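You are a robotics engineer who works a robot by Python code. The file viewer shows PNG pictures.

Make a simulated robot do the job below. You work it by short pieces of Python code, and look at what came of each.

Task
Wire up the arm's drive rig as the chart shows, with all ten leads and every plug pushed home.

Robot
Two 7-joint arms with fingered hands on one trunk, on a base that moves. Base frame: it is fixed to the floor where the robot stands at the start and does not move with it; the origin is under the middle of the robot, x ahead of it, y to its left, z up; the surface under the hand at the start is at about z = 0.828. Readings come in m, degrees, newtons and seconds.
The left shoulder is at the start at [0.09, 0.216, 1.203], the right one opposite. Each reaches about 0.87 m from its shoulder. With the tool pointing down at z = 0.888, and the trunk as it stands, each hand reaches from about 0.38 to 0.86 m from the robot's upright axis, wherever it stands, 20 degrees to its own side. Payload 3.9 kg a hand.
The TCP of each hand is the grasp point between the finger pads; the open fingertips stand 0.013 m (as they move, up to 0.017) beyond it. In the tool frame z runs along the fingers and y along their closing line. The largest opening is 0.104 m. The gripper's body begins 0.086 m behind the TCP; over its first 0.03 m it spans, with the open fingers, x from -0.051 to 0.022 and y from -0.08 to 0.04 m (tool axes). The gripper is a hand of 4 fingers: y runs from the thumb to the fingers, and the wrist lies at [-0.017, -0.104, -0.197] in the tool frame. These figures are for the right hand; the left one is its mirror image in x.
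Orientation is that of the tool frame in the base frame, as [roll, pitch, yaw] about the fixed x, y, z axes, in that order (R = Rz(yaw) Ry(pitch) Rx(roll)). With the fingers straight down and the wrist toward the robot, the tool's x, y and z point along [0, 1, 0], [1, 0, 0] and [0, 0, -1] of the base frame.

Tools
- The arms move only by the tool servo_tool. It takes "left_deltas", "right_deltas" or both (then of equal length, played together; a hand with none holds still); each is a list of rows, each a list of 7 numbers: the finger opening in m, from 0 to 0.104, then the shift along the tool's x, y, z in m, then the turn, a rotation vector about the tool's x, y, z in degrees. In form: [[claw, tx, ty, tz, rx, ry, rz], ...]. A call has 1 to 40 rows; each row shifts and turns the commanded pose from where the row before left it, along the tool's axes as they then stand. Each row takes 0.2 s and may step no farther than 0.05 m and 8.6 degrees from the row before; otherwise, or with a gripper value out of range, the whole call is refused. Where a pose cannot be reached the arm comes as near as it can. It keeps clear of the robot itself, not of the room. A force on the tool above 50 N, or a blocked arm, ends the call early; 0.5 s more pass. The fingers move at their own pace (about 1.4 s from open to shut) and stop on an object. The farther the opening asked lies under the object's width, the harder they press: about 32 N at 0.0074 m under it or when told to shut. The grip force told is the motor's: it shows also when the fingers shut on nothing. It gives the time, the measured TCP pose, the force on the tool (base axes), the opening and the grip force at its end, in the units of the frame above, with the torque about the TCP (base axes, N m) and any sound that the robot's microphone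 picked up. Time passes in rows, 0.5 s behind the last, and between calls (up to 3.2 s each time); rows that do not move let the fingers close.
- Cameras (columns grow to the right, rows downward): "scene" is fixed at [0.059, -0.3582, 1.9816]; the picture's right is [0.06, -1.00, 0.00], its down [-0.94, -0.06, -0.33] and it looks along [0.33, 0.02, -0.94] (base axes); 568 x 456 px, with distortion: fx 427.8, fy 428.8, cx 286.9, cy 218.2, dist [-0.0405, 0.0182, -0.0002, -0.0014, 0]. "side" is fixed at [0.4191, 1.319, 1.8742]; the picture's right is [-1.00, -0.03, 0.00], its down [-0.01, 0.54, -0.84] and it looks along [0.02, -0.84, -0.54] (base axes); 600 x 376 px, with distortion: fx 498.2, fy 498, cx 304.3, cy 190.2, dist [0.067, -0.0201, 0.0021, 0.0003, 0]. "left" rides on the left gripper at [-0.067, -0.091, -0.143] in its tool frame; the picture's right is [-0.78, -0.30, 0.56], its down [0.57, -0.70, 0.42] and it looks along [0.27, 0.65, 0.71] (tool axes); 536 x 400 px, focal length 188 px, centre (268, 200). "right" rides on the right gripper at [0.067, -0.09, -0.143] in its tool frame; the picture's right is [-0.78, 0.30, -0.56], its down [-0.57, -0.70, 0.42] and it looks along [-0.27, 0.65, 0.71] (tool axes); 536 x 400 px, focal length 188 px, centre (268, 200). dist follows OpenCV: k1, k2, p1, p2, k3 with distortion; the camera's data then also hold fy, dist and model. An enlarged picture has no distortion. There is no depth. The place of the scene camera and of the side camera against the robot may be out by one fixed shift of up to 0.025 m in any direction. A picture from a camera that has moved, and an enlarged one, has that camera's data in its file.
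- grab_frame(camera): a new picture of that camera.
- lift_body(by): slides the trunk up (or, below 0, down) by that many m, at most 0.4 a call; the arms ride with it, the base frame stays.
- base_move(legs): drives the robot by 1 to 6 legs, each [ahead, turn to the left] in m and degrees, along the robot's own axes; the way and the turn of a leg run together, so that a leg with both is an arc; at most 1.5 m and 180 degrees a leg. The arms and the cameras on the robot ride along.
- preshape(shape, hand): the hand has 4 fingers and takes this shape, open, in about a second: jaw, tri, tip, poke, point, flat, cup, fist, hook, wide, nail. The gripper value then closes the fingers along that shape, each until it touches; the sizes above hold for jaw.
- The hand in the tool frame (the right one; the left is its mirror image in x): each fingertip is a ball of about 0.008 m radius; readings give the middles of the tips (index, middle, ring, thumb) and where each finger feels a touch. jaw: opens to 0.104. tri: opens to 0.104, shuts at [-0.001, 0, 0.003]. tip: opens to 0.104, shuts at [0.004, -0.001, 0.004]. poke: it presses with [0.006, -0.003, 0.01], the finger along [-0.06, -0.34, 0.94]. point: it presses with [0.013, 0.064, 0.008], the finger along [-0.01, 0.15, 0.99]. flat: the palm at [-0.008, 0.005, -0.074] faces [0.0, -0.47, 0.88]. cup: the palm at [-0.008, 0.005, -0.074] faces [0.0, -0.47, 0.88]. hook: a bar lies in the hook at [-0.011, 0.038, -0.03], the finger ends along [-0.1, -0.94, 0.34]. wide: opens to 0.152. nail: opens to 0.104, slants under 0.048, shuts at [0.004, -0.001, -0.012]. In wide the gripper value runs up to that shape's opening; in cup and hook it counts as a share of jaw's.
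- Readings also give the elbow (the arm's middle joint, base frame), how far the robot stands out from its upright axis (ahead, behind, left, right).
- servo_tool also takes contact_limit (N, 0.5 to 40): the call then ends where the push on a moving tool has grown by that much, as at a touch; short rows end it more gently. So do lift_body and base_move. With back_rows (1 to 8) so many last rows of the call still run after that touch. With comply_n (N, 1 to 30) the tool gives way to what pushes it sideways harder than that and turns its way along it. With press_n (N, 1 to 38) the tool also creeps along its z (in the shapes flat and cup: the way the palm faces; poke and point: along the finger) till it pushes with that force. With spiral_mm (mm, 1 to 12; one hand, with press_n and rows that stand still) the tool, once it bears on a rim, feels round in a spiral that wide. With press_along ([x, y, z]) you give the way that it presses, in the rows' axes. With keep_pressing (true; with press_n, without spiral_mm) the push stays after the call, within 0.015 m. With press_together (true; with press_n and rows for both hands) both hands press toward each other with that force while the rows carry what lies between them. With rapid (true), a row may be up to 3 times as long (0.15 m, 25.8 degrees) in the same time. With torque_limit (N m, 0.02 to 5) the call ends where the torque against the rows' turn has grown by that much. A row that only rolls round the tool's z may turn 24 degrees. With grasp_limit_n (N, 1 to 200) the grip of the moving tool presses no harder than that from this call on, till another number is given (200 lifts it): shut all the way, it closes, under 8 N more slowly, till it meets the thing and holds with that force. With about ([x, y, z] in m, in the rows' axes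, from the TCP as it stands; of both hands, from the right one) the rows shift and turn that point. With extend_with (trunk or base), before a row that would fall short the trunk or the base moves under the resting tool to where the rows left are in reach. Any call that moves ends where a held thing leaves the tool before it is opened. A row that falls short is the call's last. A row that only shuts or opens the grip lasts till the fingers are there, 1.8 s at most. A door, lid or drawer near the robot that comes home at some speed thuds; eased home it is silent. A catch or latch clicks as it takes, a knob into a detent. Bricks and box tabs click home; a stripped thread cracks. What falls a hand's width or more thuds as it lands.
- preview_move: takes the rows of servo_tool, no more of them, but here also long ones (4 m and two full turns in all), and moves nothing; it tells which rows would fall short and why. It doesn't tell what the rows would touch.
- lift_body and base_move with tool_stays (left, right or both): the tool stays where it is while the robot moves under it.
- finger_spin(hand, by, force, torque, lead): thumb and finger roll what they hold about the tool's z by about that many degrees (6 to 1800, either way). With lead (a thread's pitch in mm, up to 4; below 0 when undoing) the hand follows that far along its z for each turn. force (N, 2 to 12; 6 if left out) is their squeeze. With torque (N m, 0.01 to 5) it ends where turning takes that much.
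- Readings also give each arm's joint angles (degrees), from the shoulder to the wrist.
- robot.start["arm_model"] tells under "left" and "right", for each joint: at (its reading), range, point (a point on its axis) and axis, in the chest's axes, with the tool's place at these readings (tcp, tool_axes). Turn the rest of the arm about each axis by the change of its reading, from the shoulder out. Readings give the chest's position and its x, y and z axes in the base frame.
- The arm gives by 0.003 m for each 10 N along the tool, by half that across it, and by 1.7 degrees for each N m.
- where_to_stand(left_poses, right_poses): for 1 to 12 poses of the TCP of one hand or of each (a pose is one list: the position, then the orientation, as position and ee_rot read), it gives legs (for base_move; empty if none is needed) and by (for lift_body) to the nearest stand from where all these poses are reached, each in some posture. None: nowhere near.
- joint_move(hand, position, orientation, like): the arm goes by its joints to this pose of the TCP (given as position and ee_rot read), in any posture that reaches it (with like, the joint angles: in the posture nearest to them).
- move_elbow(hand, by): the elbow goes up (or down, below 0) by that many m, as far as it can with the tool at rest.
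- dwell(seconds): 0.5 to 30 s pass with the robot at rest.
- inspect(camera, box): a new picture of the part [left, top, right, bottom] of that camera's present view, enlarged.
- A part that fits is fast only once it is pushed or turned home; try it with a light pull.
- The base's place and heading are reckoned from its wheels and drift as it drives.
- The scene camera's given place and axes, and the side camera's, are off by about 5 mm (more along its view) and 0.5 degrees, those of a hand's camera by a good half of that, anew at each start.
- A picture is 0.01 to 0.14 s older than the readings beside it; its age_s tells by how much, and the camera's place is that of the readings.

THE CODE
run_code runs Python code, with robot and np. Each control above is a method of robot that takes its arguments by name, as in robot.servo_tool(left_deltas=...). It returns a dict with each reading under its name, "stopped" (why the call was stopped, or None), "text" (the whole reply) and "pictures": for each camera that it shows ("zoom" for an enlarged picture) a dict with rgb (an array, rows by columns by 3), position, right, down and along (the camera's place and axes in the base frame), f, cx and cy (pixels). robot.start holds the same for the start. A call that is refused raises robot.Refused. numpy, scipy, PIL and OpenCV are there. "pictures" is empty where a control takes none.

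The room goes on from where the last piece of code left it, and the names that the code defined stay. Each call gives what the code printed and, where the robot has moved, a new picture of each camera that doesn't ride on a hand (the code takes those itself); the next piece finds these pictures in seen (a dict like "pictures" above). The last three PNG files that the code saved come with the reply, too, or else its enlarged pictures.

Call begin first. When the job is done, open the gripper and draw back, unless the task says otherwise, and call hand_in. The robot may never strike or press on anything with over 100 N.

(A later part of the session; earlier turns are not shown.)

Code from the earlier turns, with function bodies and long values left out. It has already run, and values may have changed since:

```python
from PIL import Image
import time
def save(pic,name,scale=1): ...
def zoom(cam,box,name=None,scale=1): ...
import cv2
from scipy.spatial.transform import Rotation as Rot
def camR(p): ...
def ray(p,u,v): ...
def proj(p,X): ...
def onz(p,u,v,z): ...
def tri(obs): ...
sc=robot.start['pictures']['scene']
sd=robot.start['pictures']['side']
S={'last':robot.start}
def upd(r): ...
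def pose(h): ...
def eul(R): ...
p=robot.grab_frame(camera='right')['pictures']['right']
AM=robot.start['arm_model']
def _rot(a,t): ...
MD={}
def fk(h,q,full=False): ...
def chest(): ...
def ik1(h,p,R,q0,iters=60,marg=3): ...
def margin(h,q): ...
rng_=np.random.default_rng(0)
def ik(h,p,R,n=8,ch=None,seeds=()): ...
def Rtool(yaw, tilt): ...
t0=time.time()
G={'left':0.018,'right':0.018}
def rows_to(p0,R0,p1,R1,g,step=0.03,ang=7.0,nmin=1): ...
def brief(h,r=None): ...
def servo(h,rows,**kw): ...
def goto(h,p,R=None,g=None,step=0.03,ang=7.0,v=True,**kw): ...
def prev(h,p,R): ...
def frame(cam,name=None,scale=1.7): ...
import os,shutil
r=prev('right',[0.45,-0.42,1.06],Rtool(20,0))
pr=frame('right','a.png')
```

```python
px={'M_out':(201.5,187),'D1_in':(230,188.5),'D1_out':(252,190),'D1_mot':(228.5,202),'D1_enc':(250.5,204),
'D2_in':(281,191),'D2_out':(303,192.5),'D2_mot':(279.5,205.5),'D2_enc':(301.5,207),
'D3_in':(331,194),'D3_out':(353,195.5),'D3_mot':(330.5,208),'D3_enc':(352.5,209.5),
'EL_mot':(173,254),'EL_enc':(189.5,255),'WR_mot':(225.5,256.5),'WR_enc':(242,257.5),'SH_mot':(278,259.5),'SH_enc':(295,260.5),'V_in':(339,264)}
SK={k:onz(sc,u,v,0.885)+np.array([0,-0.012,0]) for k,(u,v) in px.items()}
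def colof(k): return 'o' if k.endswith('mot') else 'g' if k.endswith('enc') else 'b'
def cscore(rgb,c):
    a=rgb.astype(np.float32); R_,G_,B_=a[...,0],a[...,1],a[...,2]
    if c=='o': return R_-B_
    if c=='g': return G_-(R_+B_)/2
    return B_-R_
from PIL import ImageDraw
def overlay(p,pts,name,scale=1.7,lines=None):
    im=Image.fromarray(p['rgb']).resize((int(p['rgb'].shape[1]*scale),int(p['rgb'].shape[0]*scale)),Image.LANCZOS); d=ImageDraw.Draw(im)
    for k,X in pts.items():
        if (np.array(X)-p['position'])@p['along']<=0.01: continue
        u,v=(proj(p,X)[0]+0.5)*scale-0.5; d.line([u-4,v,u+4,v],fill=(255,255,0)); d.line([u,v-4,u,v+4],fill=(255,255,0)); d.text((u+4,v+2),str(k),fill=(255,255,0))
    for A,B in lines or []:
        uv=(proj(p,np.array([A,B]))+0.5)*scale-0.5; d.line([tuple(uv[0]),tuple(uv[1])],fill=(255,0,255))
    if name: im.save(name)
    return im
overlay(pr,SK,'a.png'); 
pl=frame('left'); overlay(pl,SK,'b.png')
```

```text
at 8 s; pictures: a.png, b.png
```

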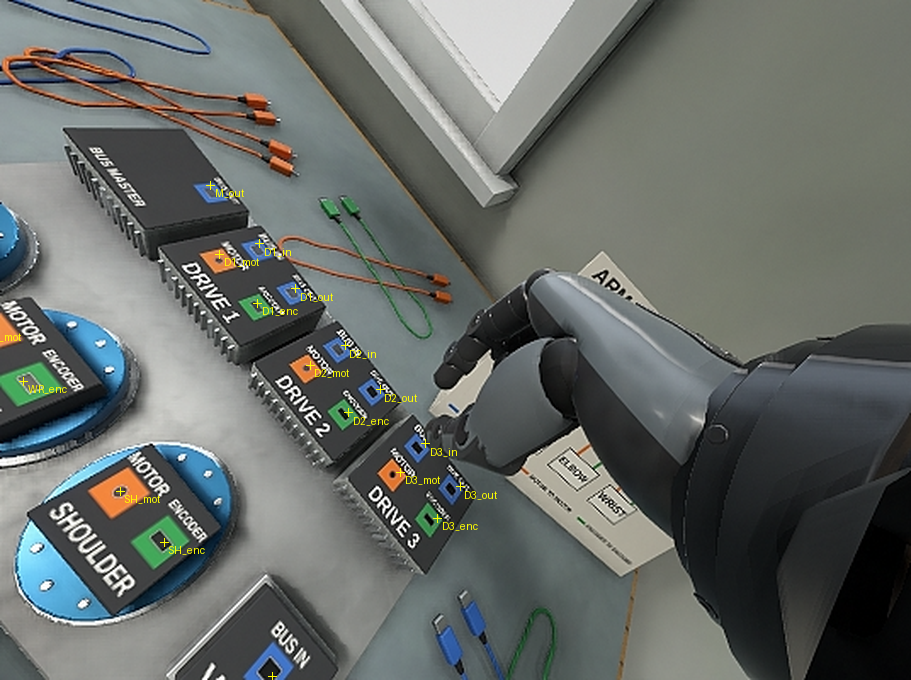

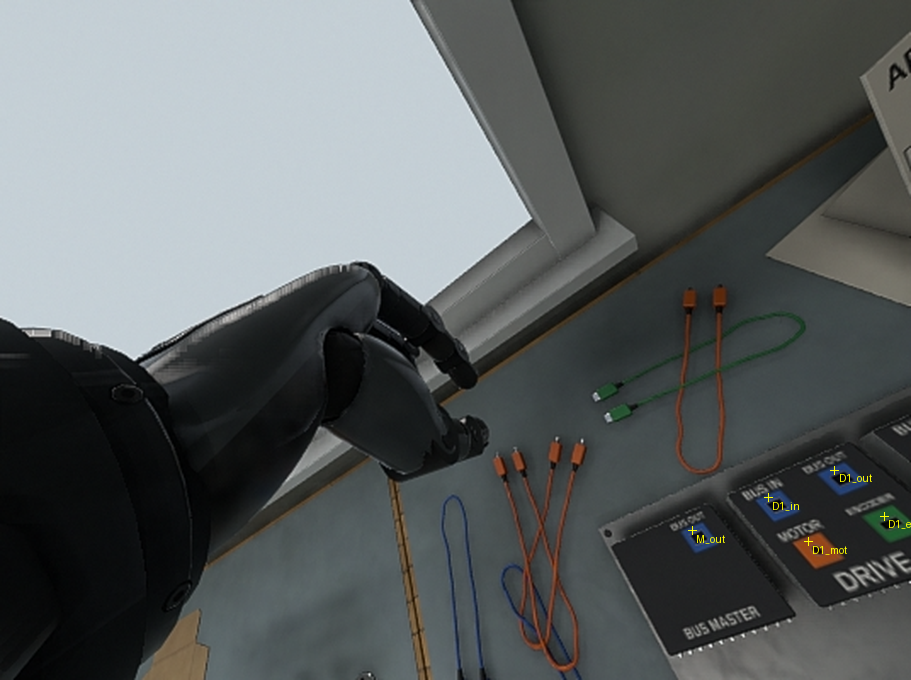

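```python
from scipy import ndimage as ndi
def zoom_at(cam,base,X,rad,name=None,scale=1,maxz=6.0):
    # enlarge around world point X, radius rad (m); base = an unzoomed picture of the present view
    X=np.array(X,float)
    if (X-base['position'])@base['along']<0.02: return None
    pts=np.array([X+rad*np.array(d) for d in([1,0,0],[-1,0,0],[0,1,0],[0,-1,0],[0,0,1],[0,0,-1])]); uv=proj(base,pts); c=proj(base,X)[0]
    H,W=base['rgb'].shape[:2]
    if not(2<c[0]<W-2 and 2<c[1]<H-2): return None
    hw=max(np.abs(uv[:,0]-c[0]).max(),np.abs(uv[:,1]-c[1]).max()*W/H,W/2/maxz); hh=hw*H/W
    hw=min(hw,W/2); hh=min(hh,H/2)
    cx=np.clip(c[0],hw,W-hw); cy=np.clip(c[1],hh,H-hh)
    return zoom(cam,[cx-hw,cy-hh,cx+hw,cy+hh],name,scale)
def rectify(p,c,half,res,yaw=0):
    # top view on plane z=c[2]; image up = +x, right = -y
    n=int(round(2*half/res)); a=(np.arange(n)-(n-1)/2)*res
    A,B=np.meshgrid(a,a); ca,sa=np.cos(np.radians(yaw)),np.sin(np.radians(yaw))
    toW=lambda A,B: np.stack([c[0]+(-B*ca+A*sa),c[1]+(-B*sa-A*ca),np.full_like(A,c[2])],-1)
    uv=proj(p,toW(A,B).reshape(-1,3)).reshape(n,n,2).astype(np.float32)
    im=cv2.remap(np.ascontiguousarray(p['rgb']),uv[...,0],uv[...,1],cv2.INTER_CUBIC)
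    return im,(lambda u,v: toW((np.asarray(u,float)-(n-1)/2)*res,(np.asarray(v,float)-(n-1)/2)*res))
def find_patch(p,X,c,half=0.028,res=0.00015,dbg=False):
    im,toW=rectify(p,X,half,res); n=im.shape[0]
    s=cv2.GaussianBlur(cscore(im,c),(0,0),1.5); 
    if c=='b':
        a=cv2.GaussianBlur(im.astype(np.float32),(0,0),1.5); s=a[...,2]-a[...,1]*0.8-a[...,0]*0.2
    m=n//2; k=int(0.012/res); top=np.percentile(s[m-k:m+k,m-k:m+k],80)
    if top<15: return None
    lab,nl=ndi.label(ndi.binary_fill_holes(s>top*0.55))
    l=lab[m,m]
    if l==0: return None
    mask=(lab==l).astype(np.uint8); area=mask.sum()*res**2
    cnt=max(cv2.findContours(mask,cv2.RETR_EXTERNAL,cv2.CHAIN_APPROX_NONE)[0],key=len)
    rect=cv2.minAreaRect(cnt); w,h=np.array(rect[1])*res
    if not(0.017<w<0.034 and 0.017<h<0.034 and area/(w*h)>0.88): return None
    bp=cv2.boxPoints(rect); cc=bp.mean(0); bp=bp[np.argsort(np.arctan2(bp[:,1]-cc[1],bp[:,0]-cc[0]))]  # TL,TR,BR,BL
    L=[];rms=[]
    for i in range(4):
        A,B=bp[i],bp[(i+1)%4]; t=(B-A)/np.linalg.norm(B-A); nr=np.array([t[1],-t[0]])
        ts=np.linspace(0.12,0.88,30); os_=np.arange(-14,14.1,0.5)
        P=A[None,None]+ts[:,None,None]*(B-A)+os_[None,:,None]*nr
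        v=ndi.map_coordinates(s,[P[...,1],P[...,0]],order=1)
        hi=np.median(v[:,:5]); lo=np.median(v[:,-5:]); E=[]
        for j in range(len(ts)):
            idx=np.where((v[j,:-1]>=(hi+lo)/2)&(v[j,1:]<(hi+lo)/2))[0]
            if len(idx):
                i0=idx[0]; o=os_[i0]+0.5*(v[j,i0]-(hi+lo)/2)/(v[j,i0]-v[j,i0+1]); E.append(A+ts[j]*(B-A)+o*nr)
        if len(E)<24: return None
        E=np.array(E); m0=E.mean(0); u_,s_,vt=np.linalg.svd(E-m0); L.append((vt[1],vt[1]@m0)); rms.append(s_[1]/np.sqrt(len(E))*res)
    if max(rms)>0.0002: return None
    C=np.array([np.linalg.solve(np.array([L[i-1][0],L[i][0]]),[L[i-1][1],L[i][1]]) for i in range(4)])
    return toW(C[:,0],C[:,1])   # far-left, far-right, near-right, near-left
OBS=[]
def observe(cam,keys=None,store=True,base=None):
    base=base or frame(cam); out={}
    for k in keys or SK:
        X=SK[k]; d=X-base['position']
        if cam in('left','right') and (np.linalg.norm(d)>0.55 or -d[2]/np.linalg.norm(d)<0.5): continue
        p=zoom_at(cam,base,X,0.03)
        if p is None: continue
        W=find_patch(p,X,colof(k))
        if W is None: continue
        uv=proj(p,W)
        if uv.min()<3 or uv[:,0].max()>p['rgb'].shape[1]-3 or uv[:,1].max()>p['rgb'].shape[0]-3: continue
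        xn=(uv-[p['cx'],p['cy']])/p['f']; out[k]=W
        if store: OBS.append(dict(cam=cam,k=k,pos=np.array(p['position']),R=camR(p),xn=xn,f=p['f'],view=observe.n))
    observe.n+=1
    return out
observe.n=0
t0=time.time()
for cam in('right','left','scene','side'):
    o=observe(cam); print(cam,time.time()-t0)
    for k,W in o.items(): print('  ',k,W.mean(0),np.round([np.linalg.norm(W[i]-W[(i+1)%4])*1000 for i in range(4)],1))
Image.new('RGB',(8,8)).save('a.png')
```

```text
right 17.216965675354004
   M_out [ 0.5122 -0.1131  0.885 ] [23.5 20.4 23.5 20.4]
   D1_in [ 0.5114 -0.1903  0.885 ] [23.3 20.5 23.3 20.5]
   D1_out [ 0.5107 -0.2481  0.885 ] [23.5 20.4 23.5 20.4]
   D1_mot [ 0.4728 -0.19    0.885 ] [23.3 20.4 23.3 20.4]
   D1_enc [ 0.4722 -0.2477  0.885 ] [23.4 20.4 23.4 20.4]
   D2_in [ 0.5098 -0.3254  0.885 ] [23.3 20.4 23.3 20.4]
   D2_out [ 0.5092 -0.3831  0.885 ] [23.4 20.4 23.5 20.4]
   D2_mot [ 0.4712 -0.325   0.885 ] [23.3 20.4 23.3 20.4]
   D2_enc [ 0.4705 -0.3827  0.885 ] [23.4 20.4 23.5 20.4]
   D3_mot [ 0.4697 -0.4599  0.885 ] [23.3 20.4 23.3 20.4]
   D3_enc [ 0.469  -0.5177  0.885 ] [23.4 20.4 23.4 20.4]
   SH_mot [ 0.3246 -0.3311  0.885 ] [23.3 20.4 23.3 20.4]
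   SH_enc [ 0.3241 -0.3735  0.885 ] [23.3 20.4 23.3 20.4]
left 21.786635398864746
   M_out [ 0.5101 -0.1051  0.885 ] [24.1 21.  24.2 21. ]
   D1_in [ 0.5095 -0.1843  0.885 ] [24. 21. 24. 21.]
   D1_out [ 0.5091 -0.2436  0.885 ] [24.1 21.  24.1 21. ]
   D1_mot [ 0.47   -0.1841  0.885 ] [24. 21. 24. 21.]
scene 47.93198370933533
   D1_in [ 0.5169 -0.1713  0.885 ] [24.5 21.4 24.5 21.5]
   D1_mot [ 0.4768 -0.1713  0.885 ] [24.5 21.4 24.4 21.4]
   D2_mot [ 0.4768 -0.3123  0.885 ] [24.5 21.4 24.4 21.4]
   WR_enc [ 0.3237 -0.2239  0.885 ] [24.5 21.3 24.4 21.4]
   SH_mot [ 0.3238 -0.3204  0.885 ] [24.4 21.4 24.4 21.4]
   SH_enc [ 0.3238 -0.3647  0.885 ] [24.4 21.4 24.4 21.4]
side 74.34547996520996
   M_out [ 0.512 -0.095  0.885] [24.8 21.3 25.1 21.5]
   D1_in [ 0.511  -0.1752  0.885 ] [25.3 21.4 25.  21.4]
   D1_out [ 0.5101 -0.2353  0.885 ] [25.5 21.4 25.4 21.4]
   D1_mot [ 0.471  -0.1747  0.885 ] [24.8 21.3 24.4 21.3]
   D1_enc [ 0.4701 -0.2347  0.885 ] [24.8 21.3 25.  21.3]
   D2_in [ 0.509  -0.3158  0.885 ] [25.5 21.5 25.9 21.5]
   D2_out [ 0.5082 -0.3759  0.885 ] [26.  21.5 26.5 21.5]
   D2_mot [ 0.4691 -0.315   0.885 ] [24.4 21.3 25.3 21.4]
   D2_enc [ 0.4682 -0.3752  0.885 ] [25.5 21.3 25.2 21.3]
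   D3_mot [ 0.467  -0.4557  0.885 ] [25.2 21.3 24.7 21.4]
   D3_enc [ 0.4662 -0.5157  0.885 ] [25.5 21.4 25.7 21.4]
   WR_mot [ 0.3189 -0.1801  0.885 ] [24.7 21.1 24.7 21.4]
   WR_enc [ 0.3184 -0.2245  0.885 ] [25.4 21.3 24.3 21.4]
   SH_mot [ 0.3169 -0.3205  0.885 ] [24.3 21.4 25.4 21.3]
   SH_enc [ 0.3164 -0.3648  0.885 ] [24.8 21.2 26.1 21.5]
at 8 s; pictures: a.png
```

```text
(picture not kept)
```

```python
b=onz(sc,5,193,0.828); print('pole base',b)
o,d=ray(sd,278,237); t=(b[1]-o[1])/d[1]; print('pole top',o+t*d)
print('chart TL',tri([(sc,325,80),(sd,229,77)]))
print('sill',tri([(sc,267,56),(sd,207,157)]))
for p_,R_ in(([0.47,0.0,1.08],Rtool(-20,0)),):
    print(prev('left',p_,R_)['text'])
goto('left',[0.47,0.0,1.08],Rtool(-20,0))
o=observe('left'); print(list(o))
frame('left','a.png');
```

```text
pole base [0.4872 0.5017 0.828 ]
pole top [0.4949 0.5017 1.2323]
chart TL (array([ 0.7003, -0.4092,  1.2151]), [0.044986692512473156, 0.04498669251247303])
sill (array([ 0.8295, -0.2513,  1.0195]), [0.025614570728186813, 0.025614570728186677])
every row is in reach
left fingertips at the last pose, as now bent (base frame): [[0.482, -0.013, 1.075], [0.47, 0.011, 1.125], [0.473, 0.03, 1.133], [0.453, 0.006, 1.076]]
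left p=[0.4671, -0.0006, 1.0799] rot=[180.0, 0.2, 69.9] F=[0.9, 0.1, -0.4] w=0.0192 gf=0.1 q=[78, 57, -68, 119, -119, 70, -116] stop=None   err mm [-2.9 -0.6 -0.1] deg 0.2
['M_out', 'D1_in', 'D1_out', 'D1_mot', 'D1_enc', 'D2_mot', 'D2_enc', 'EL_mot', 'EL_enc']
at 9 s; pictures: scene, side, a.png
```

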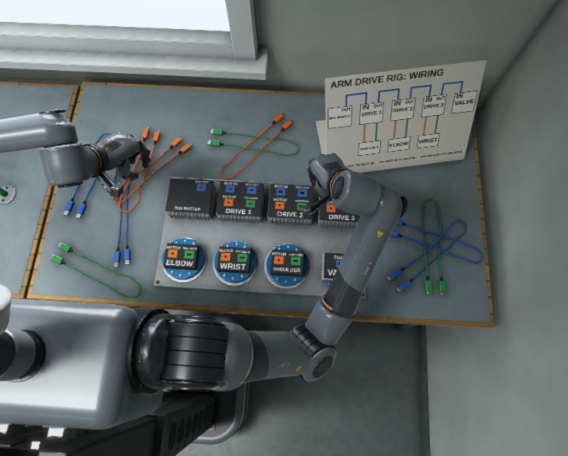

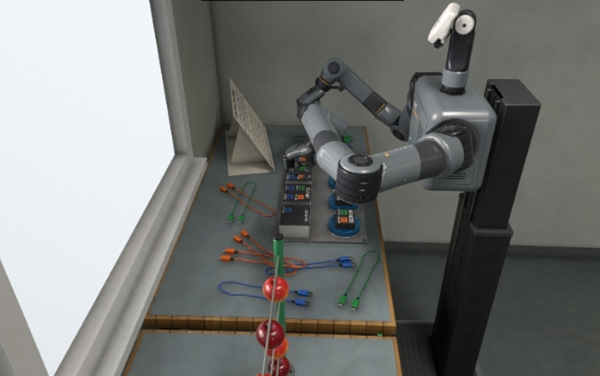

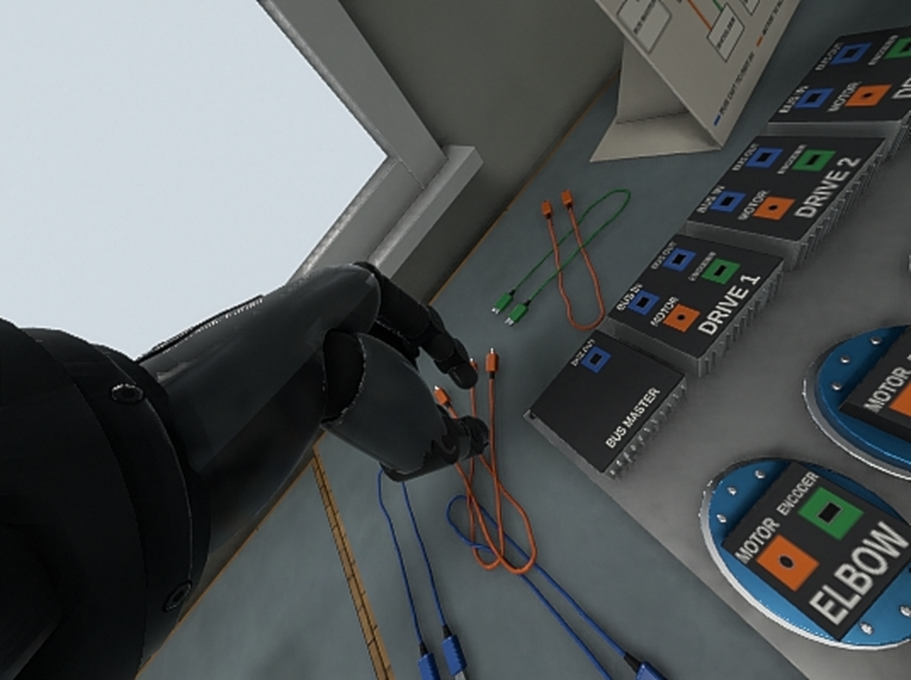

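```python
def settle(h,p,R,tol=0.0007,n=3,v=False):
    for i in range(n):
        p1,R1=pose(h)
        if np.linalg.norm(p1-p)<tol and np.degrees(Rot.from_matrix(R1@R.T).magnitude())<0.4: break
        goto(h,p,R,v=v)
print(S['last']['left_elbow'])
for p_,R_ in(([0.42,-0.08,1.04],Rtool(0,0)),([0.46,-0.12,1.0],Rtool(-45,-20)),([0.48,-0.14,1.0],Rtool(-85,-40)),([0.40,-0.10,1.0],Rtool(-85,10))):
    t=prev('left',p_,R_)['text']; print(t.split('\n')[0])
    if not t.startswith('every'): continue
    goto('left',p_,R_); print(S['last']['left_elbow'])
    o=observe('left'); print(list(o))
frame('left','a.png');
```

```text
[0.3241, 0.3905, 1.3125]
every row is in reach
left p=[0.4225, -0.0806, 1.0386] rot=[179.9, -0.2, 89.9] F=[0.5, -0.7, 0.3] w=0.0192 gf=0.1 q=[81, 32, -73, 113, -130, 92, -84] stop=None   err mm [ 2.5 -0.6 -1.4] deg 0.2
[0.3743, 0.2744, 1.2789]
['M_out', 'D1_out', 'D1_mot', 'D1_enc', 'D2_mot', 'D2_enc', 'EL_mot', 'EL_enc', 'WR_mot']
every row is in reach
left p=[0.4628, -0.1202, 1.0008] rot=[-179.9, -20.3, 45.0] F=[0.7, 0.2, -0.9] w=0.0192 gf=0.1 q=[87, 27, -84, 102, -134, 69, -127] stop=None   err mm [ 2.8 -0.2  0.8] deg 0.3
[0.3758, 0.2408, 1.302]
['M_out', 'D1_mot', 'D1_enc', 'D2_mot', 'D2_enc']
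every row is in reach
left p=[0.4783, -0.1381, 0.9994] rot=[179.7, -39.8, 5.4] F=[0.2, -0.9, -0.5] w=0.0192 gf=0.0 q=[92, 32, -93, 108, -145, 45, -152] stop=None   err mm [-1.7  1.9 -0.6] deg 0.4
[0.3804, 0.2558, 1.3247]
['D1_mot', 'D1_enc', 'D2_mot', 'WR_mot', 'WR_enc', 'SH_mot']
every row is in reach
left p=[0.4001, -0.1012, 0.9998] rot=[-179.8, 9.9, 5.2] F=[0.4, 0.0, 0.0] w=0.0192 gf=0.1 q=[134, 14, -136, 98, -129, -28, -96] stop=None   err mm [ 0.1 -1.2 -0.2] deg 0.3
[0.3062, 0.1247, 1.4799]
['M_out', 'EL_mot', 'EL_enc', 'WR_mot', 'WR_enc', 'SH_mot', 'SH_enc']
at 17 s; pictures: scene, side, a.png
```

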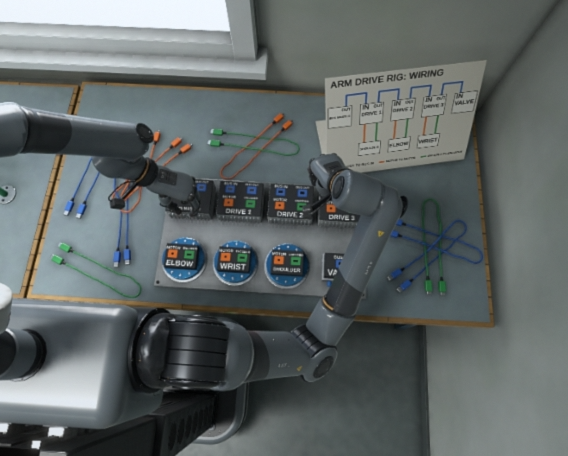

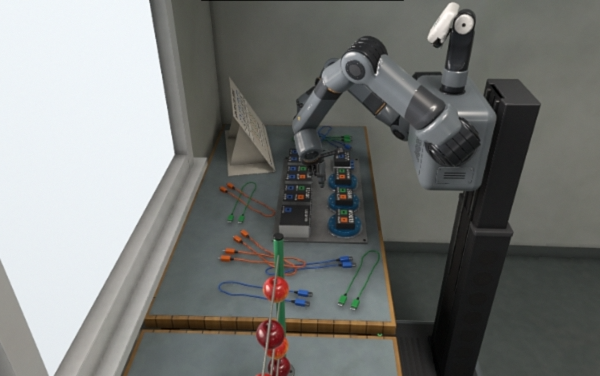

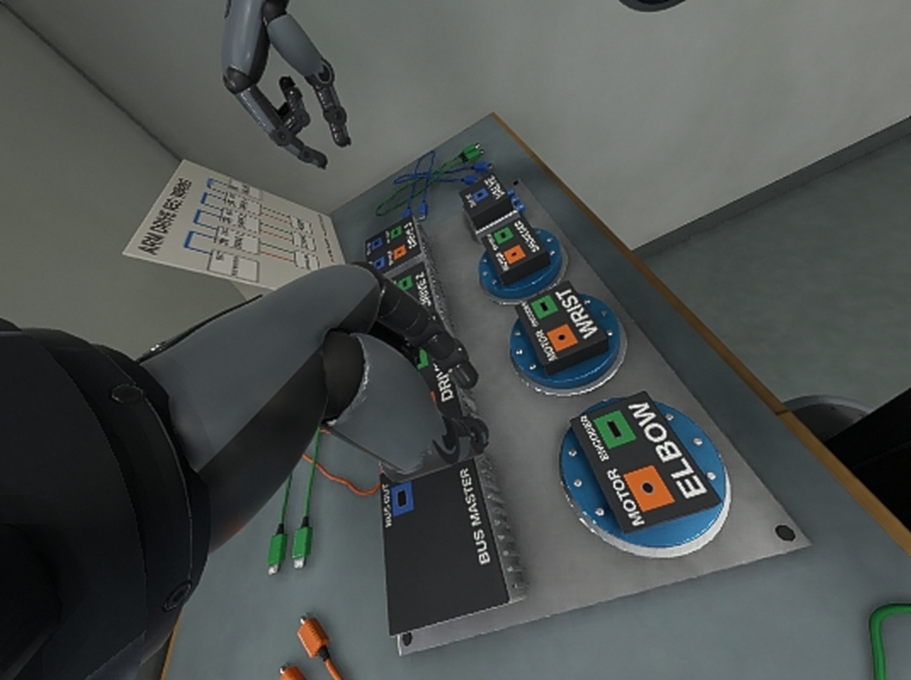

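```python
goto('left',[0.45,0.08,1.10],Rtool(-30,-10)); print(S['last']['left_elbow'])
for p_,R_ in(([0.40,-0.50,1.04],Rtool(0,0)),([0.46,-0.40,1.0],Rtool(45,20)),([0.50,-0.38,1.0],Rtool(85,40)),([0.48,-0.22,1.0],Rtool(85,40)),([0.40,-0.22,1.02],Rtool(70,0)),([0.42,-0.40,1.02],Rtool(80,5))):
    t=prev('right',p_,R_)['text']; print(t.split('\n')[0])
    if not t.startswith('every'): continue
    goto('right',p_,R_); print(S['last']['right_elbow'])
    o=observe('right'); print(list(o))
frame('right','a.png');
```

```text
left p=[0.4459, 0.0679, 1.0922] rot=[-179.7, -8.9, 56.8] F=[0.3, 0.4, 0.0] w=0.0192 gf=0.0 q=[165, 21, -146, 134, -163, 10, -20] stop=None ['left hand out of reach, approached as far as the arm can: row 9 (row 9: joint 3, 5 at its end (1 is at the shoulder); short by 0.014 m and 3.0 degrees)']  err mm [ -4.1 -12.1  -7.8] deg 3.4
[0.1697, 0.1331, 1.5847]
every row is in reach
right p=[0.3971, -0.4995, 1.0407] rot=[-179.8, 0.0, 90.1] F=[-0.2, 0.1, -0.6] w=0.0171 gf=0.1 q=[-11, 32, 49, 110, -124, 91, 153] stop=None   err mm [-2.9  0.5  0.7] deg 0.2
[0.0287, -0.4001, 1.0526]
['D1_out', 'D1_enc', 'D2_mot', 'D2_enc', 'D3_mot', 'D3_enc', 'SH_mot', 'SH_enc', 'V_in']
every row is in reach
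right p=[0.4618, -0.4, 0.9989] rot=[-179.8, 20.4, 135.4] F=[0.1, 0.6, 0.1] w=0.0171 gf=0.0 q=[-10, 32, 30, 111, -119, 80, 115] stop=None   err mm [ 1.8  0.  -1.1] deg 0.6
[0.0437, -0.3919, 1.0496]
['D1_in', 'D1_out', 'D1_mot', 'D1_enc', 'D2_mot', 'D2_enc', 'D3_mot', 'D3_enc', 'WR_mot', 'WR_enc']
every row is in reach
right p=[0.4999, -0.3803, 1.0005] rot=[179.4, 40.1, 174.2] F=[0.2, -0.3, -0.1] w=0.0171 gf=0.0 q=[-6, 33, 26, 98, -99, 80, 65] stop=None   err mm [-0.1 -0.3  0.5] deg 0.6
[0.0664, -0.3941, 1.0495]
['D1_out', 'D1_mot', 'D1_enc', 'D2_in', 'D2_out', 'D2_mot', 'D2_enc', 'D3_mot']
every row is in reach
right p=[0.4781, -0.2202, 1.0011] rot=[-179.6, 40.3, 175.2] F=[-0.2, 0.1, -1.3] w=0.0171 gf=0.0 q=[-10, 25, 12, 120, -115, 73, 83] stop=None   err mm [-1.9 -0.2  1.1] deg 0.4
[0.0453, -0.3529, 1.0224]
['M_out', 'D1_in', 'D1_out', 'D1_mot', 'D1_enc', 'D2_mot', 'EL_mot', 'EL_enc', 'WR_mot']
every row is in reach
right p=[0.4021, -0.2214, 1.0193] rot=[179.8, -0.4, 160.4] F=[-0.1, 0.0, 0.2] w=0.0171 gf=0.1 q=[0, 32, 13, 117, -108, 99, 126] stop=None   err mm [ 2.1 -1.4 -0.7] deg 0.6
[0.0971, -0.3875, 1.0442]
['D1_out', 'D1_enc', 'D2_mot', 'EL_mot', 'EL_enc', 'WR_mot', 'WR_enc', 'SH_mot']
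every row is in reach
right p=[0.4185, -0.4028, 1.0205] rot=[-179.9, 4.9, 169.7] F=[0.0, -0.6, 0.4] w=0.0171 gf=0.1 q=[-4, 52, 21, 93, -90, 98, 94] stop=None   err mm [-1.5 -2.8  0.5] deg 0.3
[0.0763, -0.4577, 1.1122]
['D1_mot', 'D1_enc', 'D2_mot', 'D2_enc', 'D3_mot', 'D3_enc', 'EL_enc', 'WR_mot', 'WR_enc', 'SH_mot', 'SH_enc', 'V_in']
at 30 s; pictures: scene, side, a.png
```

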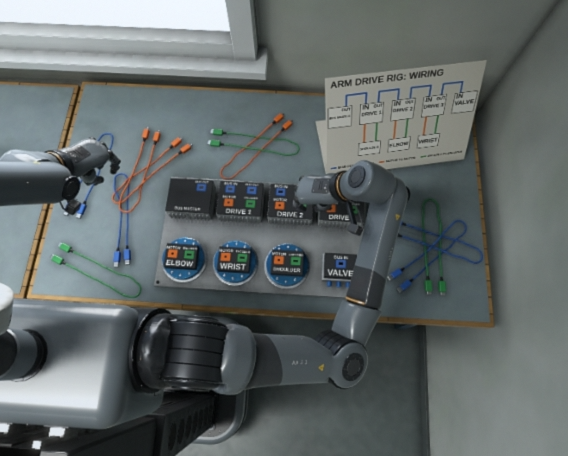

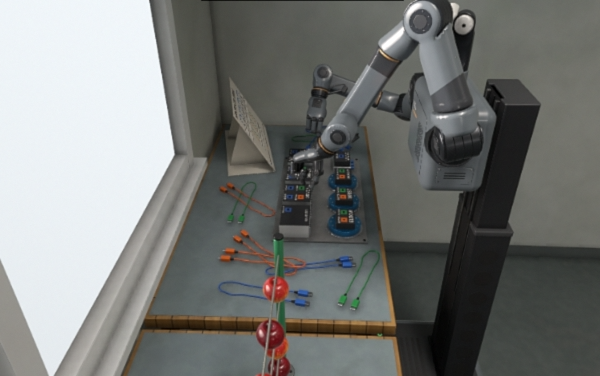

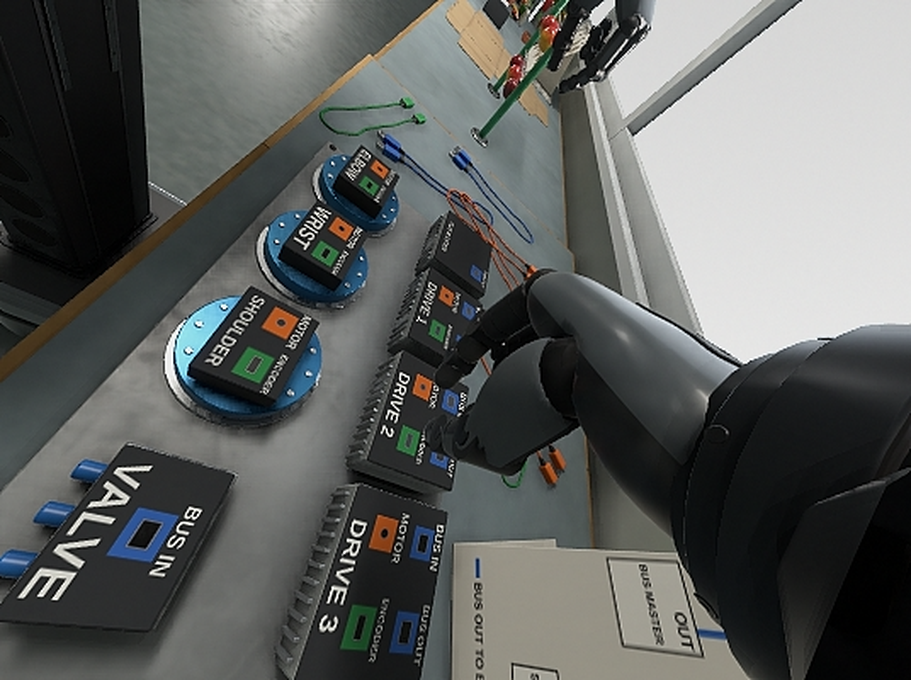

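```python
from scipy.optimize import least_squares
CAMS=['left','right','scene','side']; KEYS=list(SK)
def corners(c,yaw,w,hh):
    ex=np.array([np.cos(yaw),np.sin(yaw),0]); ey=np.array([-np.sin(yaw),np.cos(yaw),0])
    return np.array([c+ex*hh/2+ey*w/2,c+ex*hh/2-ey*w/2,c-ex*hh/2-ey*w/2,c-ex*hh/2+ey*w/2])
def ba(obs,freef=True,verbose=True):
    def unpack(x):
        cp={c:x[9*i:9*i+9] for i,c in enumerate(CAMS)}; g=x[36:39]; sk={k:x[39+3*i:42+3*i] for i,k in enumerate(KEYS)}; return cp,g,sk
    def res(x,detail=False):
        cp,g,sk=unpack(x); dR={c:Rot.from_rotvec(cp[c][3:6]).as_matrix() for c in CAMS}; out=[]
        for o in obs:
            c=cp[o['cam']]; W=corners(sk[o['k']],*g); pos=o['pos']+o['R']@c[:3]; Xc=(W-pos)@(o['R']@dR[o['cam']])
            xn=Xc[:,:2]/Xc[:,2:]*(1+c[6])+c[7:9]
            out.append(((xn-o['xn'])*Xc[:,2:]).ravel()*1000*(1 if o['cam'] in('left','right') else 0.5))
        if detail: return out
        pri=[np.r_[cp[c][:3]/0.02,cp[c][3:6]/0.03,cp[c][6:9]/(0.03 if freef else 1e-6)]*0.2 for c in CAMS]
        return np.concatenate(out+pri+[(sk[k]-SK[k])*2 for k in KEYS])
    x0=np.r_[np.zeros(36),0,0.024,0.021,np.concatenate([SK[k] for k in KEYS])]
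    s=least_squares(res,x0,loss='soft_l1',f_scale=0.3,x_scale=0.001,max_nfev=40)
    cp,g,sk=unpack(s.x); d=res(s.x,True)
    if verbose:
        for c in CAMS: print(c,np.round(cp[c][:3]*1000,2),np.round(np.degrees(cp[c][3:6]),3),np.round(cp[c][6:],4))
        print(np.degrees(g[0]),g[1:])
        for v in sorted(set(o['view'] for o in obs)):
            e=np.array([r for r,o in zip(d,obs) if o['view']==v]); print(v,[o['cam'] for o in obs if o['view']==v][0],len(e),'rms',round(float(np.sqrt((e**2).mean())),3),'mean',e.reshape(-1,2).mean(0).round(2))
    return cp,g,sk
t0=time.time()
cp,g,sk=ba(OBS); print(time.time()-t0)
for k in KEYS: print(k,sk[k])
cp0,g0,sk0=ba(OBS,False)
```

```text
left [ 0.19  2.22 -3.1 ] [ 0.471 -0.614 -0.07 ] [ 0.0075 -0.0068 -0.002 ]
right [ 1.67 -2.99 -7.68] [-0.079 -0.072 -0.317] [-0.0036  0.0031 -0.0026]
scene [-3.38 -0.7   1.54] [-0.509  0.835  0.296] [0.0062 0.0035 0.0022]
side [  1.82   2.1  104.6 ] [ 1.551  2.783 -0.475] [-0.0512  0.0484 -0.0253]
-0.4100173544735263 [0.0243 0.0212]
0 right 13 rms 1.062 mean [1.35 0.21]
1 left 4 rms 0.67 mean [-0.76  0.32]
2 scene 6 rms 0.035 mean [-0. -0.]
3 side 15 rms 0.194 mean [0.01 0.01]
4 left 9 rms 0.291 mean [ 0.15 -0.18]
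5 left 9 rms 0.355 mean [-0.   -0.33]
6 left 5 rms 0.695 mean [0.63 0.14]
7 left 6 rms 0.646 mean [0.5  0.06]
8 left 7 rms 0.619 mean [-0.2   0.71]
9 right 9 rms 0.536 mean [-0.45  0.14]
10 right 10 rms 0.458 mean [-0.14 -0.58]
11 right 8 rms 0.394 mean [ 0.13 -0.41]
12 right 9 rms 0.541 mean [0.51 0.26]
13 right 8 rms 0.901 mean [-1.2   0.35]
14 right 12 rms 0.342 mean [-0.31 -0.03]
54.13320207595825
M_out [ 0.5126 -0.1025  0.8788]
D1_in [ 0.5127 -0.1827  0.8779]
D1_out [ 0.5126 -0.2426  0.8778]
D1_mot [ 0.4729 -0.1823  0.878 ]
D1_enc [ 0.4727 -0.2422  0.8779]
D2_in [ 0.5119 -0.3223  0.8778]
D2_out [ 0.5116 -0.3827  0.8779]
D2_mot [ 0.4723 -0.3225  0.878 ]
D2_enc [ 0.4721 -0.3825  0.8775]
D3_in [ 0.5189 -0.4641  0.885 ]
D3_out [ 0.5182 -0.5252  0.885 ]
D3_mot [ 0.4706 -0.4631  0.8792]
D3_enc [ 0.4698 -0.5227  0.8803]
EL_mot [ 0.3211 -0.0497  0.8788]
EL_enc [ 0.321  -0.0934  0.8784]
WR_mot [ 0.3206 -0.1892  0.8782]
WR_enc [ 0.3204 -0.2332  0.8785]
SH_mot [ 0.3196 -0.3291  0.8792]
SH_enc [ 0.3193 -0.3735  0.8796]
V_in [ 0.3189 -0.4912  0.8827]
left [ 1.47  2.35 -0.89] [ 0.45  -0.514 -0.069] [ 0. -0. -0.]
right [ 1.98 -2.75 -8.  ] [-0.192 -0.285 -0.275] [-0.  0. -0.]
scene [-3.41 -9.1   7.34] [-0.791  0.654  0.307] [0. 0. 0.]
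side [ 4.9   3.99 10.52] [ 0.089 -0.214 -0.405] [-0.  0. -0.]
-0.4459760750037984 [0.0243 0.0212]
0 right 13 rms 1.111 mean [1.4  0.19]
1 left 4 rms 0.796 mean [-1.05  0.12]
2 scene 6 rms 0.049 mean [ 0. -0.]
3 side 15 rms 0.233 mean [-0.   -0.01]
4 left 9 rms 0.226 mean [ 0.09 -0.12]
5 left 9 rms 0.422 mean [ 0.07 -0.32]
6 left 5 rms 0.56 mean [0.48 0.09]
7 left 6 rms 0.545 mean [0.27 0.01]
8 left 7 rms 0.84 mean [-0.26  0.95]
9 right 9 rms 0.318 mean [-0.32  0.09]
10 right 10 rms 0.543 mean [-0.13 -0.67]
11 right 8 rms 0.441 mean [ 0.18 -0.49]
12 right 9 rms 0.651 mean [0.61 0.34]
13 right 8 rms 0.808 mean [-1.04  0.41]
14 right 12 rms 0.414 mean [-0.32 -0.1 ]
at 30 s; pictures: none, as the robot has not moved
```

```python
LAY={'M_out':(0,0.08),'V_in':(-0.192,-0.31)}
for i in range(3):
    y=-0.14*i; LAY.update({f'D{i+1}_in':(0,y),f'D{i+1}_out':(0,y-0.06),f'D{i+1}_mot':(-0.04,y),f'D{i+1}_enc':(-0.04,y-0.06)})
for i,n in enumerate(('EL','WR','SH')):
    y=0.132-0.14*i; LAY.update({n+'_mot':(-0.192,y),n+'_enc':(-0.192,y-0.044)})
RIG=dict(o=np.array([0.5127,-0.1825,0.878]),yaw=np.radians(-0.43))
def mkSK():
    Rz=_rot(np.array([0,0,1.]),RIG['yaw']); return {k:RIG['o']+Rz@np.array([*v,0]) for k,v in LAY.items()}
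SK=mkSK(); PW,PH=0.0242,0.0212
def pnp(obs,ff=False,prior=True):
    o0=obs[0]; W=np.concatenate([corners(SK[o['k']],RIG['yaw'],PW,PH) for o in obs]); xn=np.concatenate([o['xn'] for o in obs])
    def res(x):
        Xc=(W-(o0['pos']+o0['R']@x[:3]))@(o0['R']@Rot.from_rotvec(x[3:6]).as_matrix())
        return np.r_[((Xc[:,:2]/Xc[:,2:]*(1+x[6])-xn)*Xc[:,2:]).ravel()*1000,x[6]*(1 if ff else 1e4)]
    s=least_squares(res,np.zeros(7),x_scale=0.001); return s.x,s.fun[:-1].reshape(-1,4,2)
for v in sorted(set(o['view'] for o in OBS)):
    ob=[o for o in OBS if o['view']==v]; x,e=pnp(ob); x2,e2=pnp(ob,True)
    print(v,ob[0]['cam'],len(ob),'dpos(cam) mm',np.round(x[:3]*1000,1),'world',np.round(ob[0]['R']@x[:3]*1000,1),'drot',np.round(np.degrees(x[3:6]),2),'rms',round(float(np.sqrt((e**2).mean())),3),'| f',round(x2[6],4),round(float(np.sqrt((e2**2).mean())),3), [(o['k'],np.round(ee.mean(0),2)) for o,ee in zip(ob,e) if np.abs(ee.mean(0)).max()>0.12])
```

```text
0 right 13 dpos(cam) mm [ 0.8 -0.6 -6.1] world [-3.5  0.1  5.1] drot [ 0.04 -0.15 -0.18] rms 0.058 | f -0.0003 0.058 []
1 left 4 dpos(cam) mm [-2.   2.8  3. ] world [ 0.6  3.9 -2.2] drot [ 0.32 -0.04 -0.16] rms 0.06 | f 0.0006 0.06 []
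2 scene 6 dpos(cam) mm [ 5.8  6.7 12. ] world [ -2.   -6.  -13.6] drot [-0.05  0.17  0.45] rms 0.061 | f 0.009 0.06 []
3 side 15 dpos(cam) mm [ 7.  -2.8  9.7] world [-6.8 -9.9 -2.9] drot [-0.14 -0.28 -0.26] rms 0.208 | f -0.0048 0.208 [('WR_enc', array([0.06, 0.13]))]
4 left 9 dpos(cam) mm [-0.6  1.9  0.9] world [ 0.   1.9 -1.2] drot [ 0.34 -0.12 -0.04] rms 0.065 | f -0.0005 0.065 []
5 left 9 dpos(cam) mm [-0.9  0.9  0.2] world [-0.2  1.3 -0.1] drot [ 0.24 -0.07  0.06] rms 0.056 | f -0.0007 0.054 []
6 left 5 dpos(cam) mm [0.8 2.  1.2] world [ 0.5  1.7 -1.8] drot [ 0.34 -0.04 -0.15] rms 0.072 | f 0.0022 0.071 []
7 left 6 dpos(cam) mm [0.7 1.2 0. ] world [ 0.6  1.1 -0.6] drot [ 0.23 -0.03 -0.07] rms 0.039 | f 0.0011 0.036 []
8 left 7 dpos(cam) mm [-1.4  3.1  0. ] world [ 2.6  2.  -1. ] drot [0.3  0.02 0.05] rms 0.039 | f 0.0002 0.039 []
9 right 9 dpos(cam) mm [-0.5 -0.6 -8.1] world [-5.   2.9  5.8] drot [ 0.06 -0.09 -0.13] rms 0.059 | f -0.0006 0.059 []
10 right 10 dpos(cam) mm [ 0.  -2.1 -7. ] world [-5.6  1.3  4.5] drot [ 0.1  -0.15 -0.14] rms 0.048 | f 0.0003 0.047 []
11 right 8 dpos(cam) mm [-0.1 -2.6 -6.8] world [-6.6 -2.1  2.3] drot [ 0.04 -0.02 -0.21] rms 0.05 | f -0.0024 0.045 []
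12 right 9 dpos(cam) mm [ 0.8 -1.1 -7.2] world [-5.7 -3.1  3.4] drot [ 0.1  -0.09 -0.2 ] rms 0.049 | f -0.0002 0.049 []
13 right 8 dpos(cam) mm [-0.8 -1.1 -8. ] world [-4.7 -3.3  5.7] drot [ 0.03 -0.05 -0.28] rms 0.045 | f -0.0006 0.043 []
14 right 12 dpos(cam) mm [-0.2 -0.6 -7.3] world [-3.6 -3.8  5.1] drot [ 0.16 -0.09 -0.17] rms 0.053 | f 0.0006 0.052 []
at 30 s; pictures: none, as the robot has not moved
```

```python
CAL={}
def recal():
    for c in CAMS:
        xs=[pnp([o for o in OBS if o['view']==v])[0][:6] for v in sorted(set(o['view'] for o in OBS if o['cam']==c))]
        CAL[c]=np.mean(xs,0) if c in('left','right') else pnp([o for o in OBS if o['cam']==c])[0][:6]
recal(); print(CAL)
def fix(p,cam,x=None):
    x=CAL[cam] if x is None else x
    q=dict(p); R=camR(p); q['position']=np.array(p['position'])+R@x[:3]; R2=R@Rot.from_rotvec(x[3:6]).as_matrix()
    q['right'],q['down'],q['along']=R2.T; q['cam']=cam; return q
def jmove(h,p,R,like=None):
    kw={} if like is None else dict(like=[float(a) for a in like])
    r=upd(robot.joint_move(hand=h,position=[float(a) for a in p],orientation=[float(a) for a in eul(R)],**kw)); print(brief(h,r),'elbow',r[h+'_elbow']); return r
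jmove('left',[0.56,0.03,1.03],Rtool(-20,0),[78,45,-68,100,-119,70,-116])
goto('right',[0.40,-0.66,1.04],Rtool(10,0)); goto('right',[0.40,-0.70,0.95],Rtool(10,0))
pr=fix(frame('right','a.png'),'right'); pl=fix(frame('left','b.png'),'left')
```

```text
{'left': array([-0.0006,  0.002 ,  0.0009,  0.0052, -0.0008, -0.0009]), 'right': array([ 0.    , -0.0012, -0.0072,  0.0013, -0.0016, -0.0033]), 'scene': array([ 0.0058,  0.0067,  0.012 , -0.0008,  0.0029,  0.0079]), 'side': array([ 0.007 , -0.0028,  0.0097, -0.0025, -0.0048, -0.0045])}
left p=[0.5604, 0.0304, 1.0297] rot=[180.0, -0.1, 70.2] F=[0.3, 0.1, -0.2] w=0.0192 gf=0.1 q=[71, 55, -70, 102, -121, 59, -130] stop=None   elbow [0.3265, 0.3888, 1.282]
right p=[0.4024, -0.6556, 1.0389] rot=[179.7, 0.2, 100.1] F=[-0.7, 0.4, -0.2] w=0.0171 gf=0.0 q=[-11, 57, 44, 68, -101, 81, 125] stop=None   err mm [ 2.4  4.4 -1.1] deg 0.4
right p=[0.3963, -0.7015, 0.9514] rot=[-179.8, 0.1, 100.2] F=[-0.3, -0.7, -0.1] w=0.0171 gf=0.0 q=[-4, 56, 38, 49, -101, 74, 110] stop=None   err mm [-3.7 -1.5  1.4] deg 0.3
at 37 s; pictures: scene, side, a.png, b.png
```

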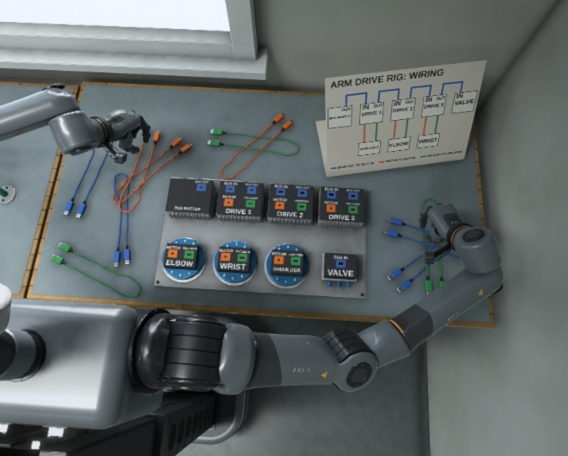

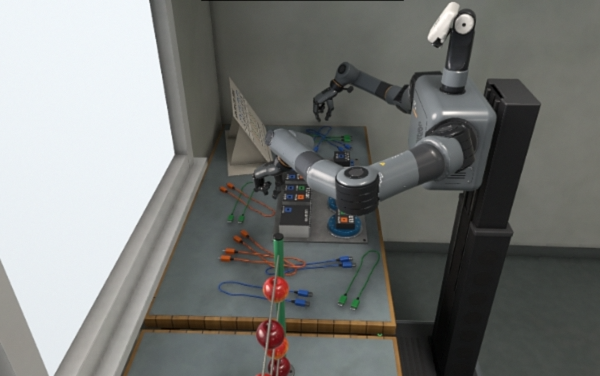

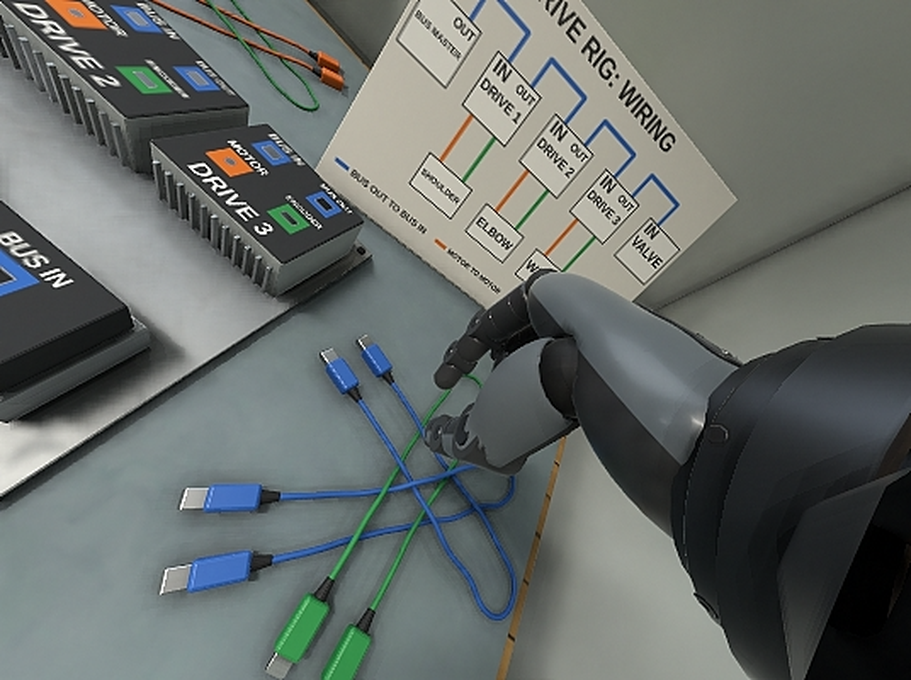

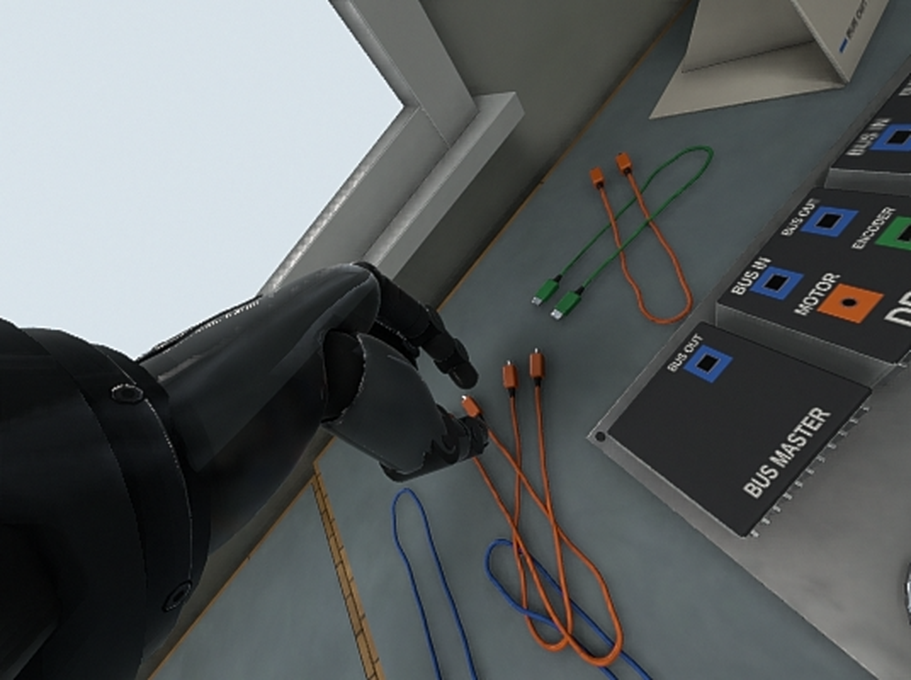

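```python
zb=fix(zoom('right',[85,280,175,355],'a.png',1.8),'right')
zg=fix(zoom('right',[150,335,240,400],'b.png',1.8),'right')
zo=fix(zoom('left',[262,175,352,242],'c.png',1.8),'left')
```

```text
at 37 s; pictures: a.png, b.png, c.png
```

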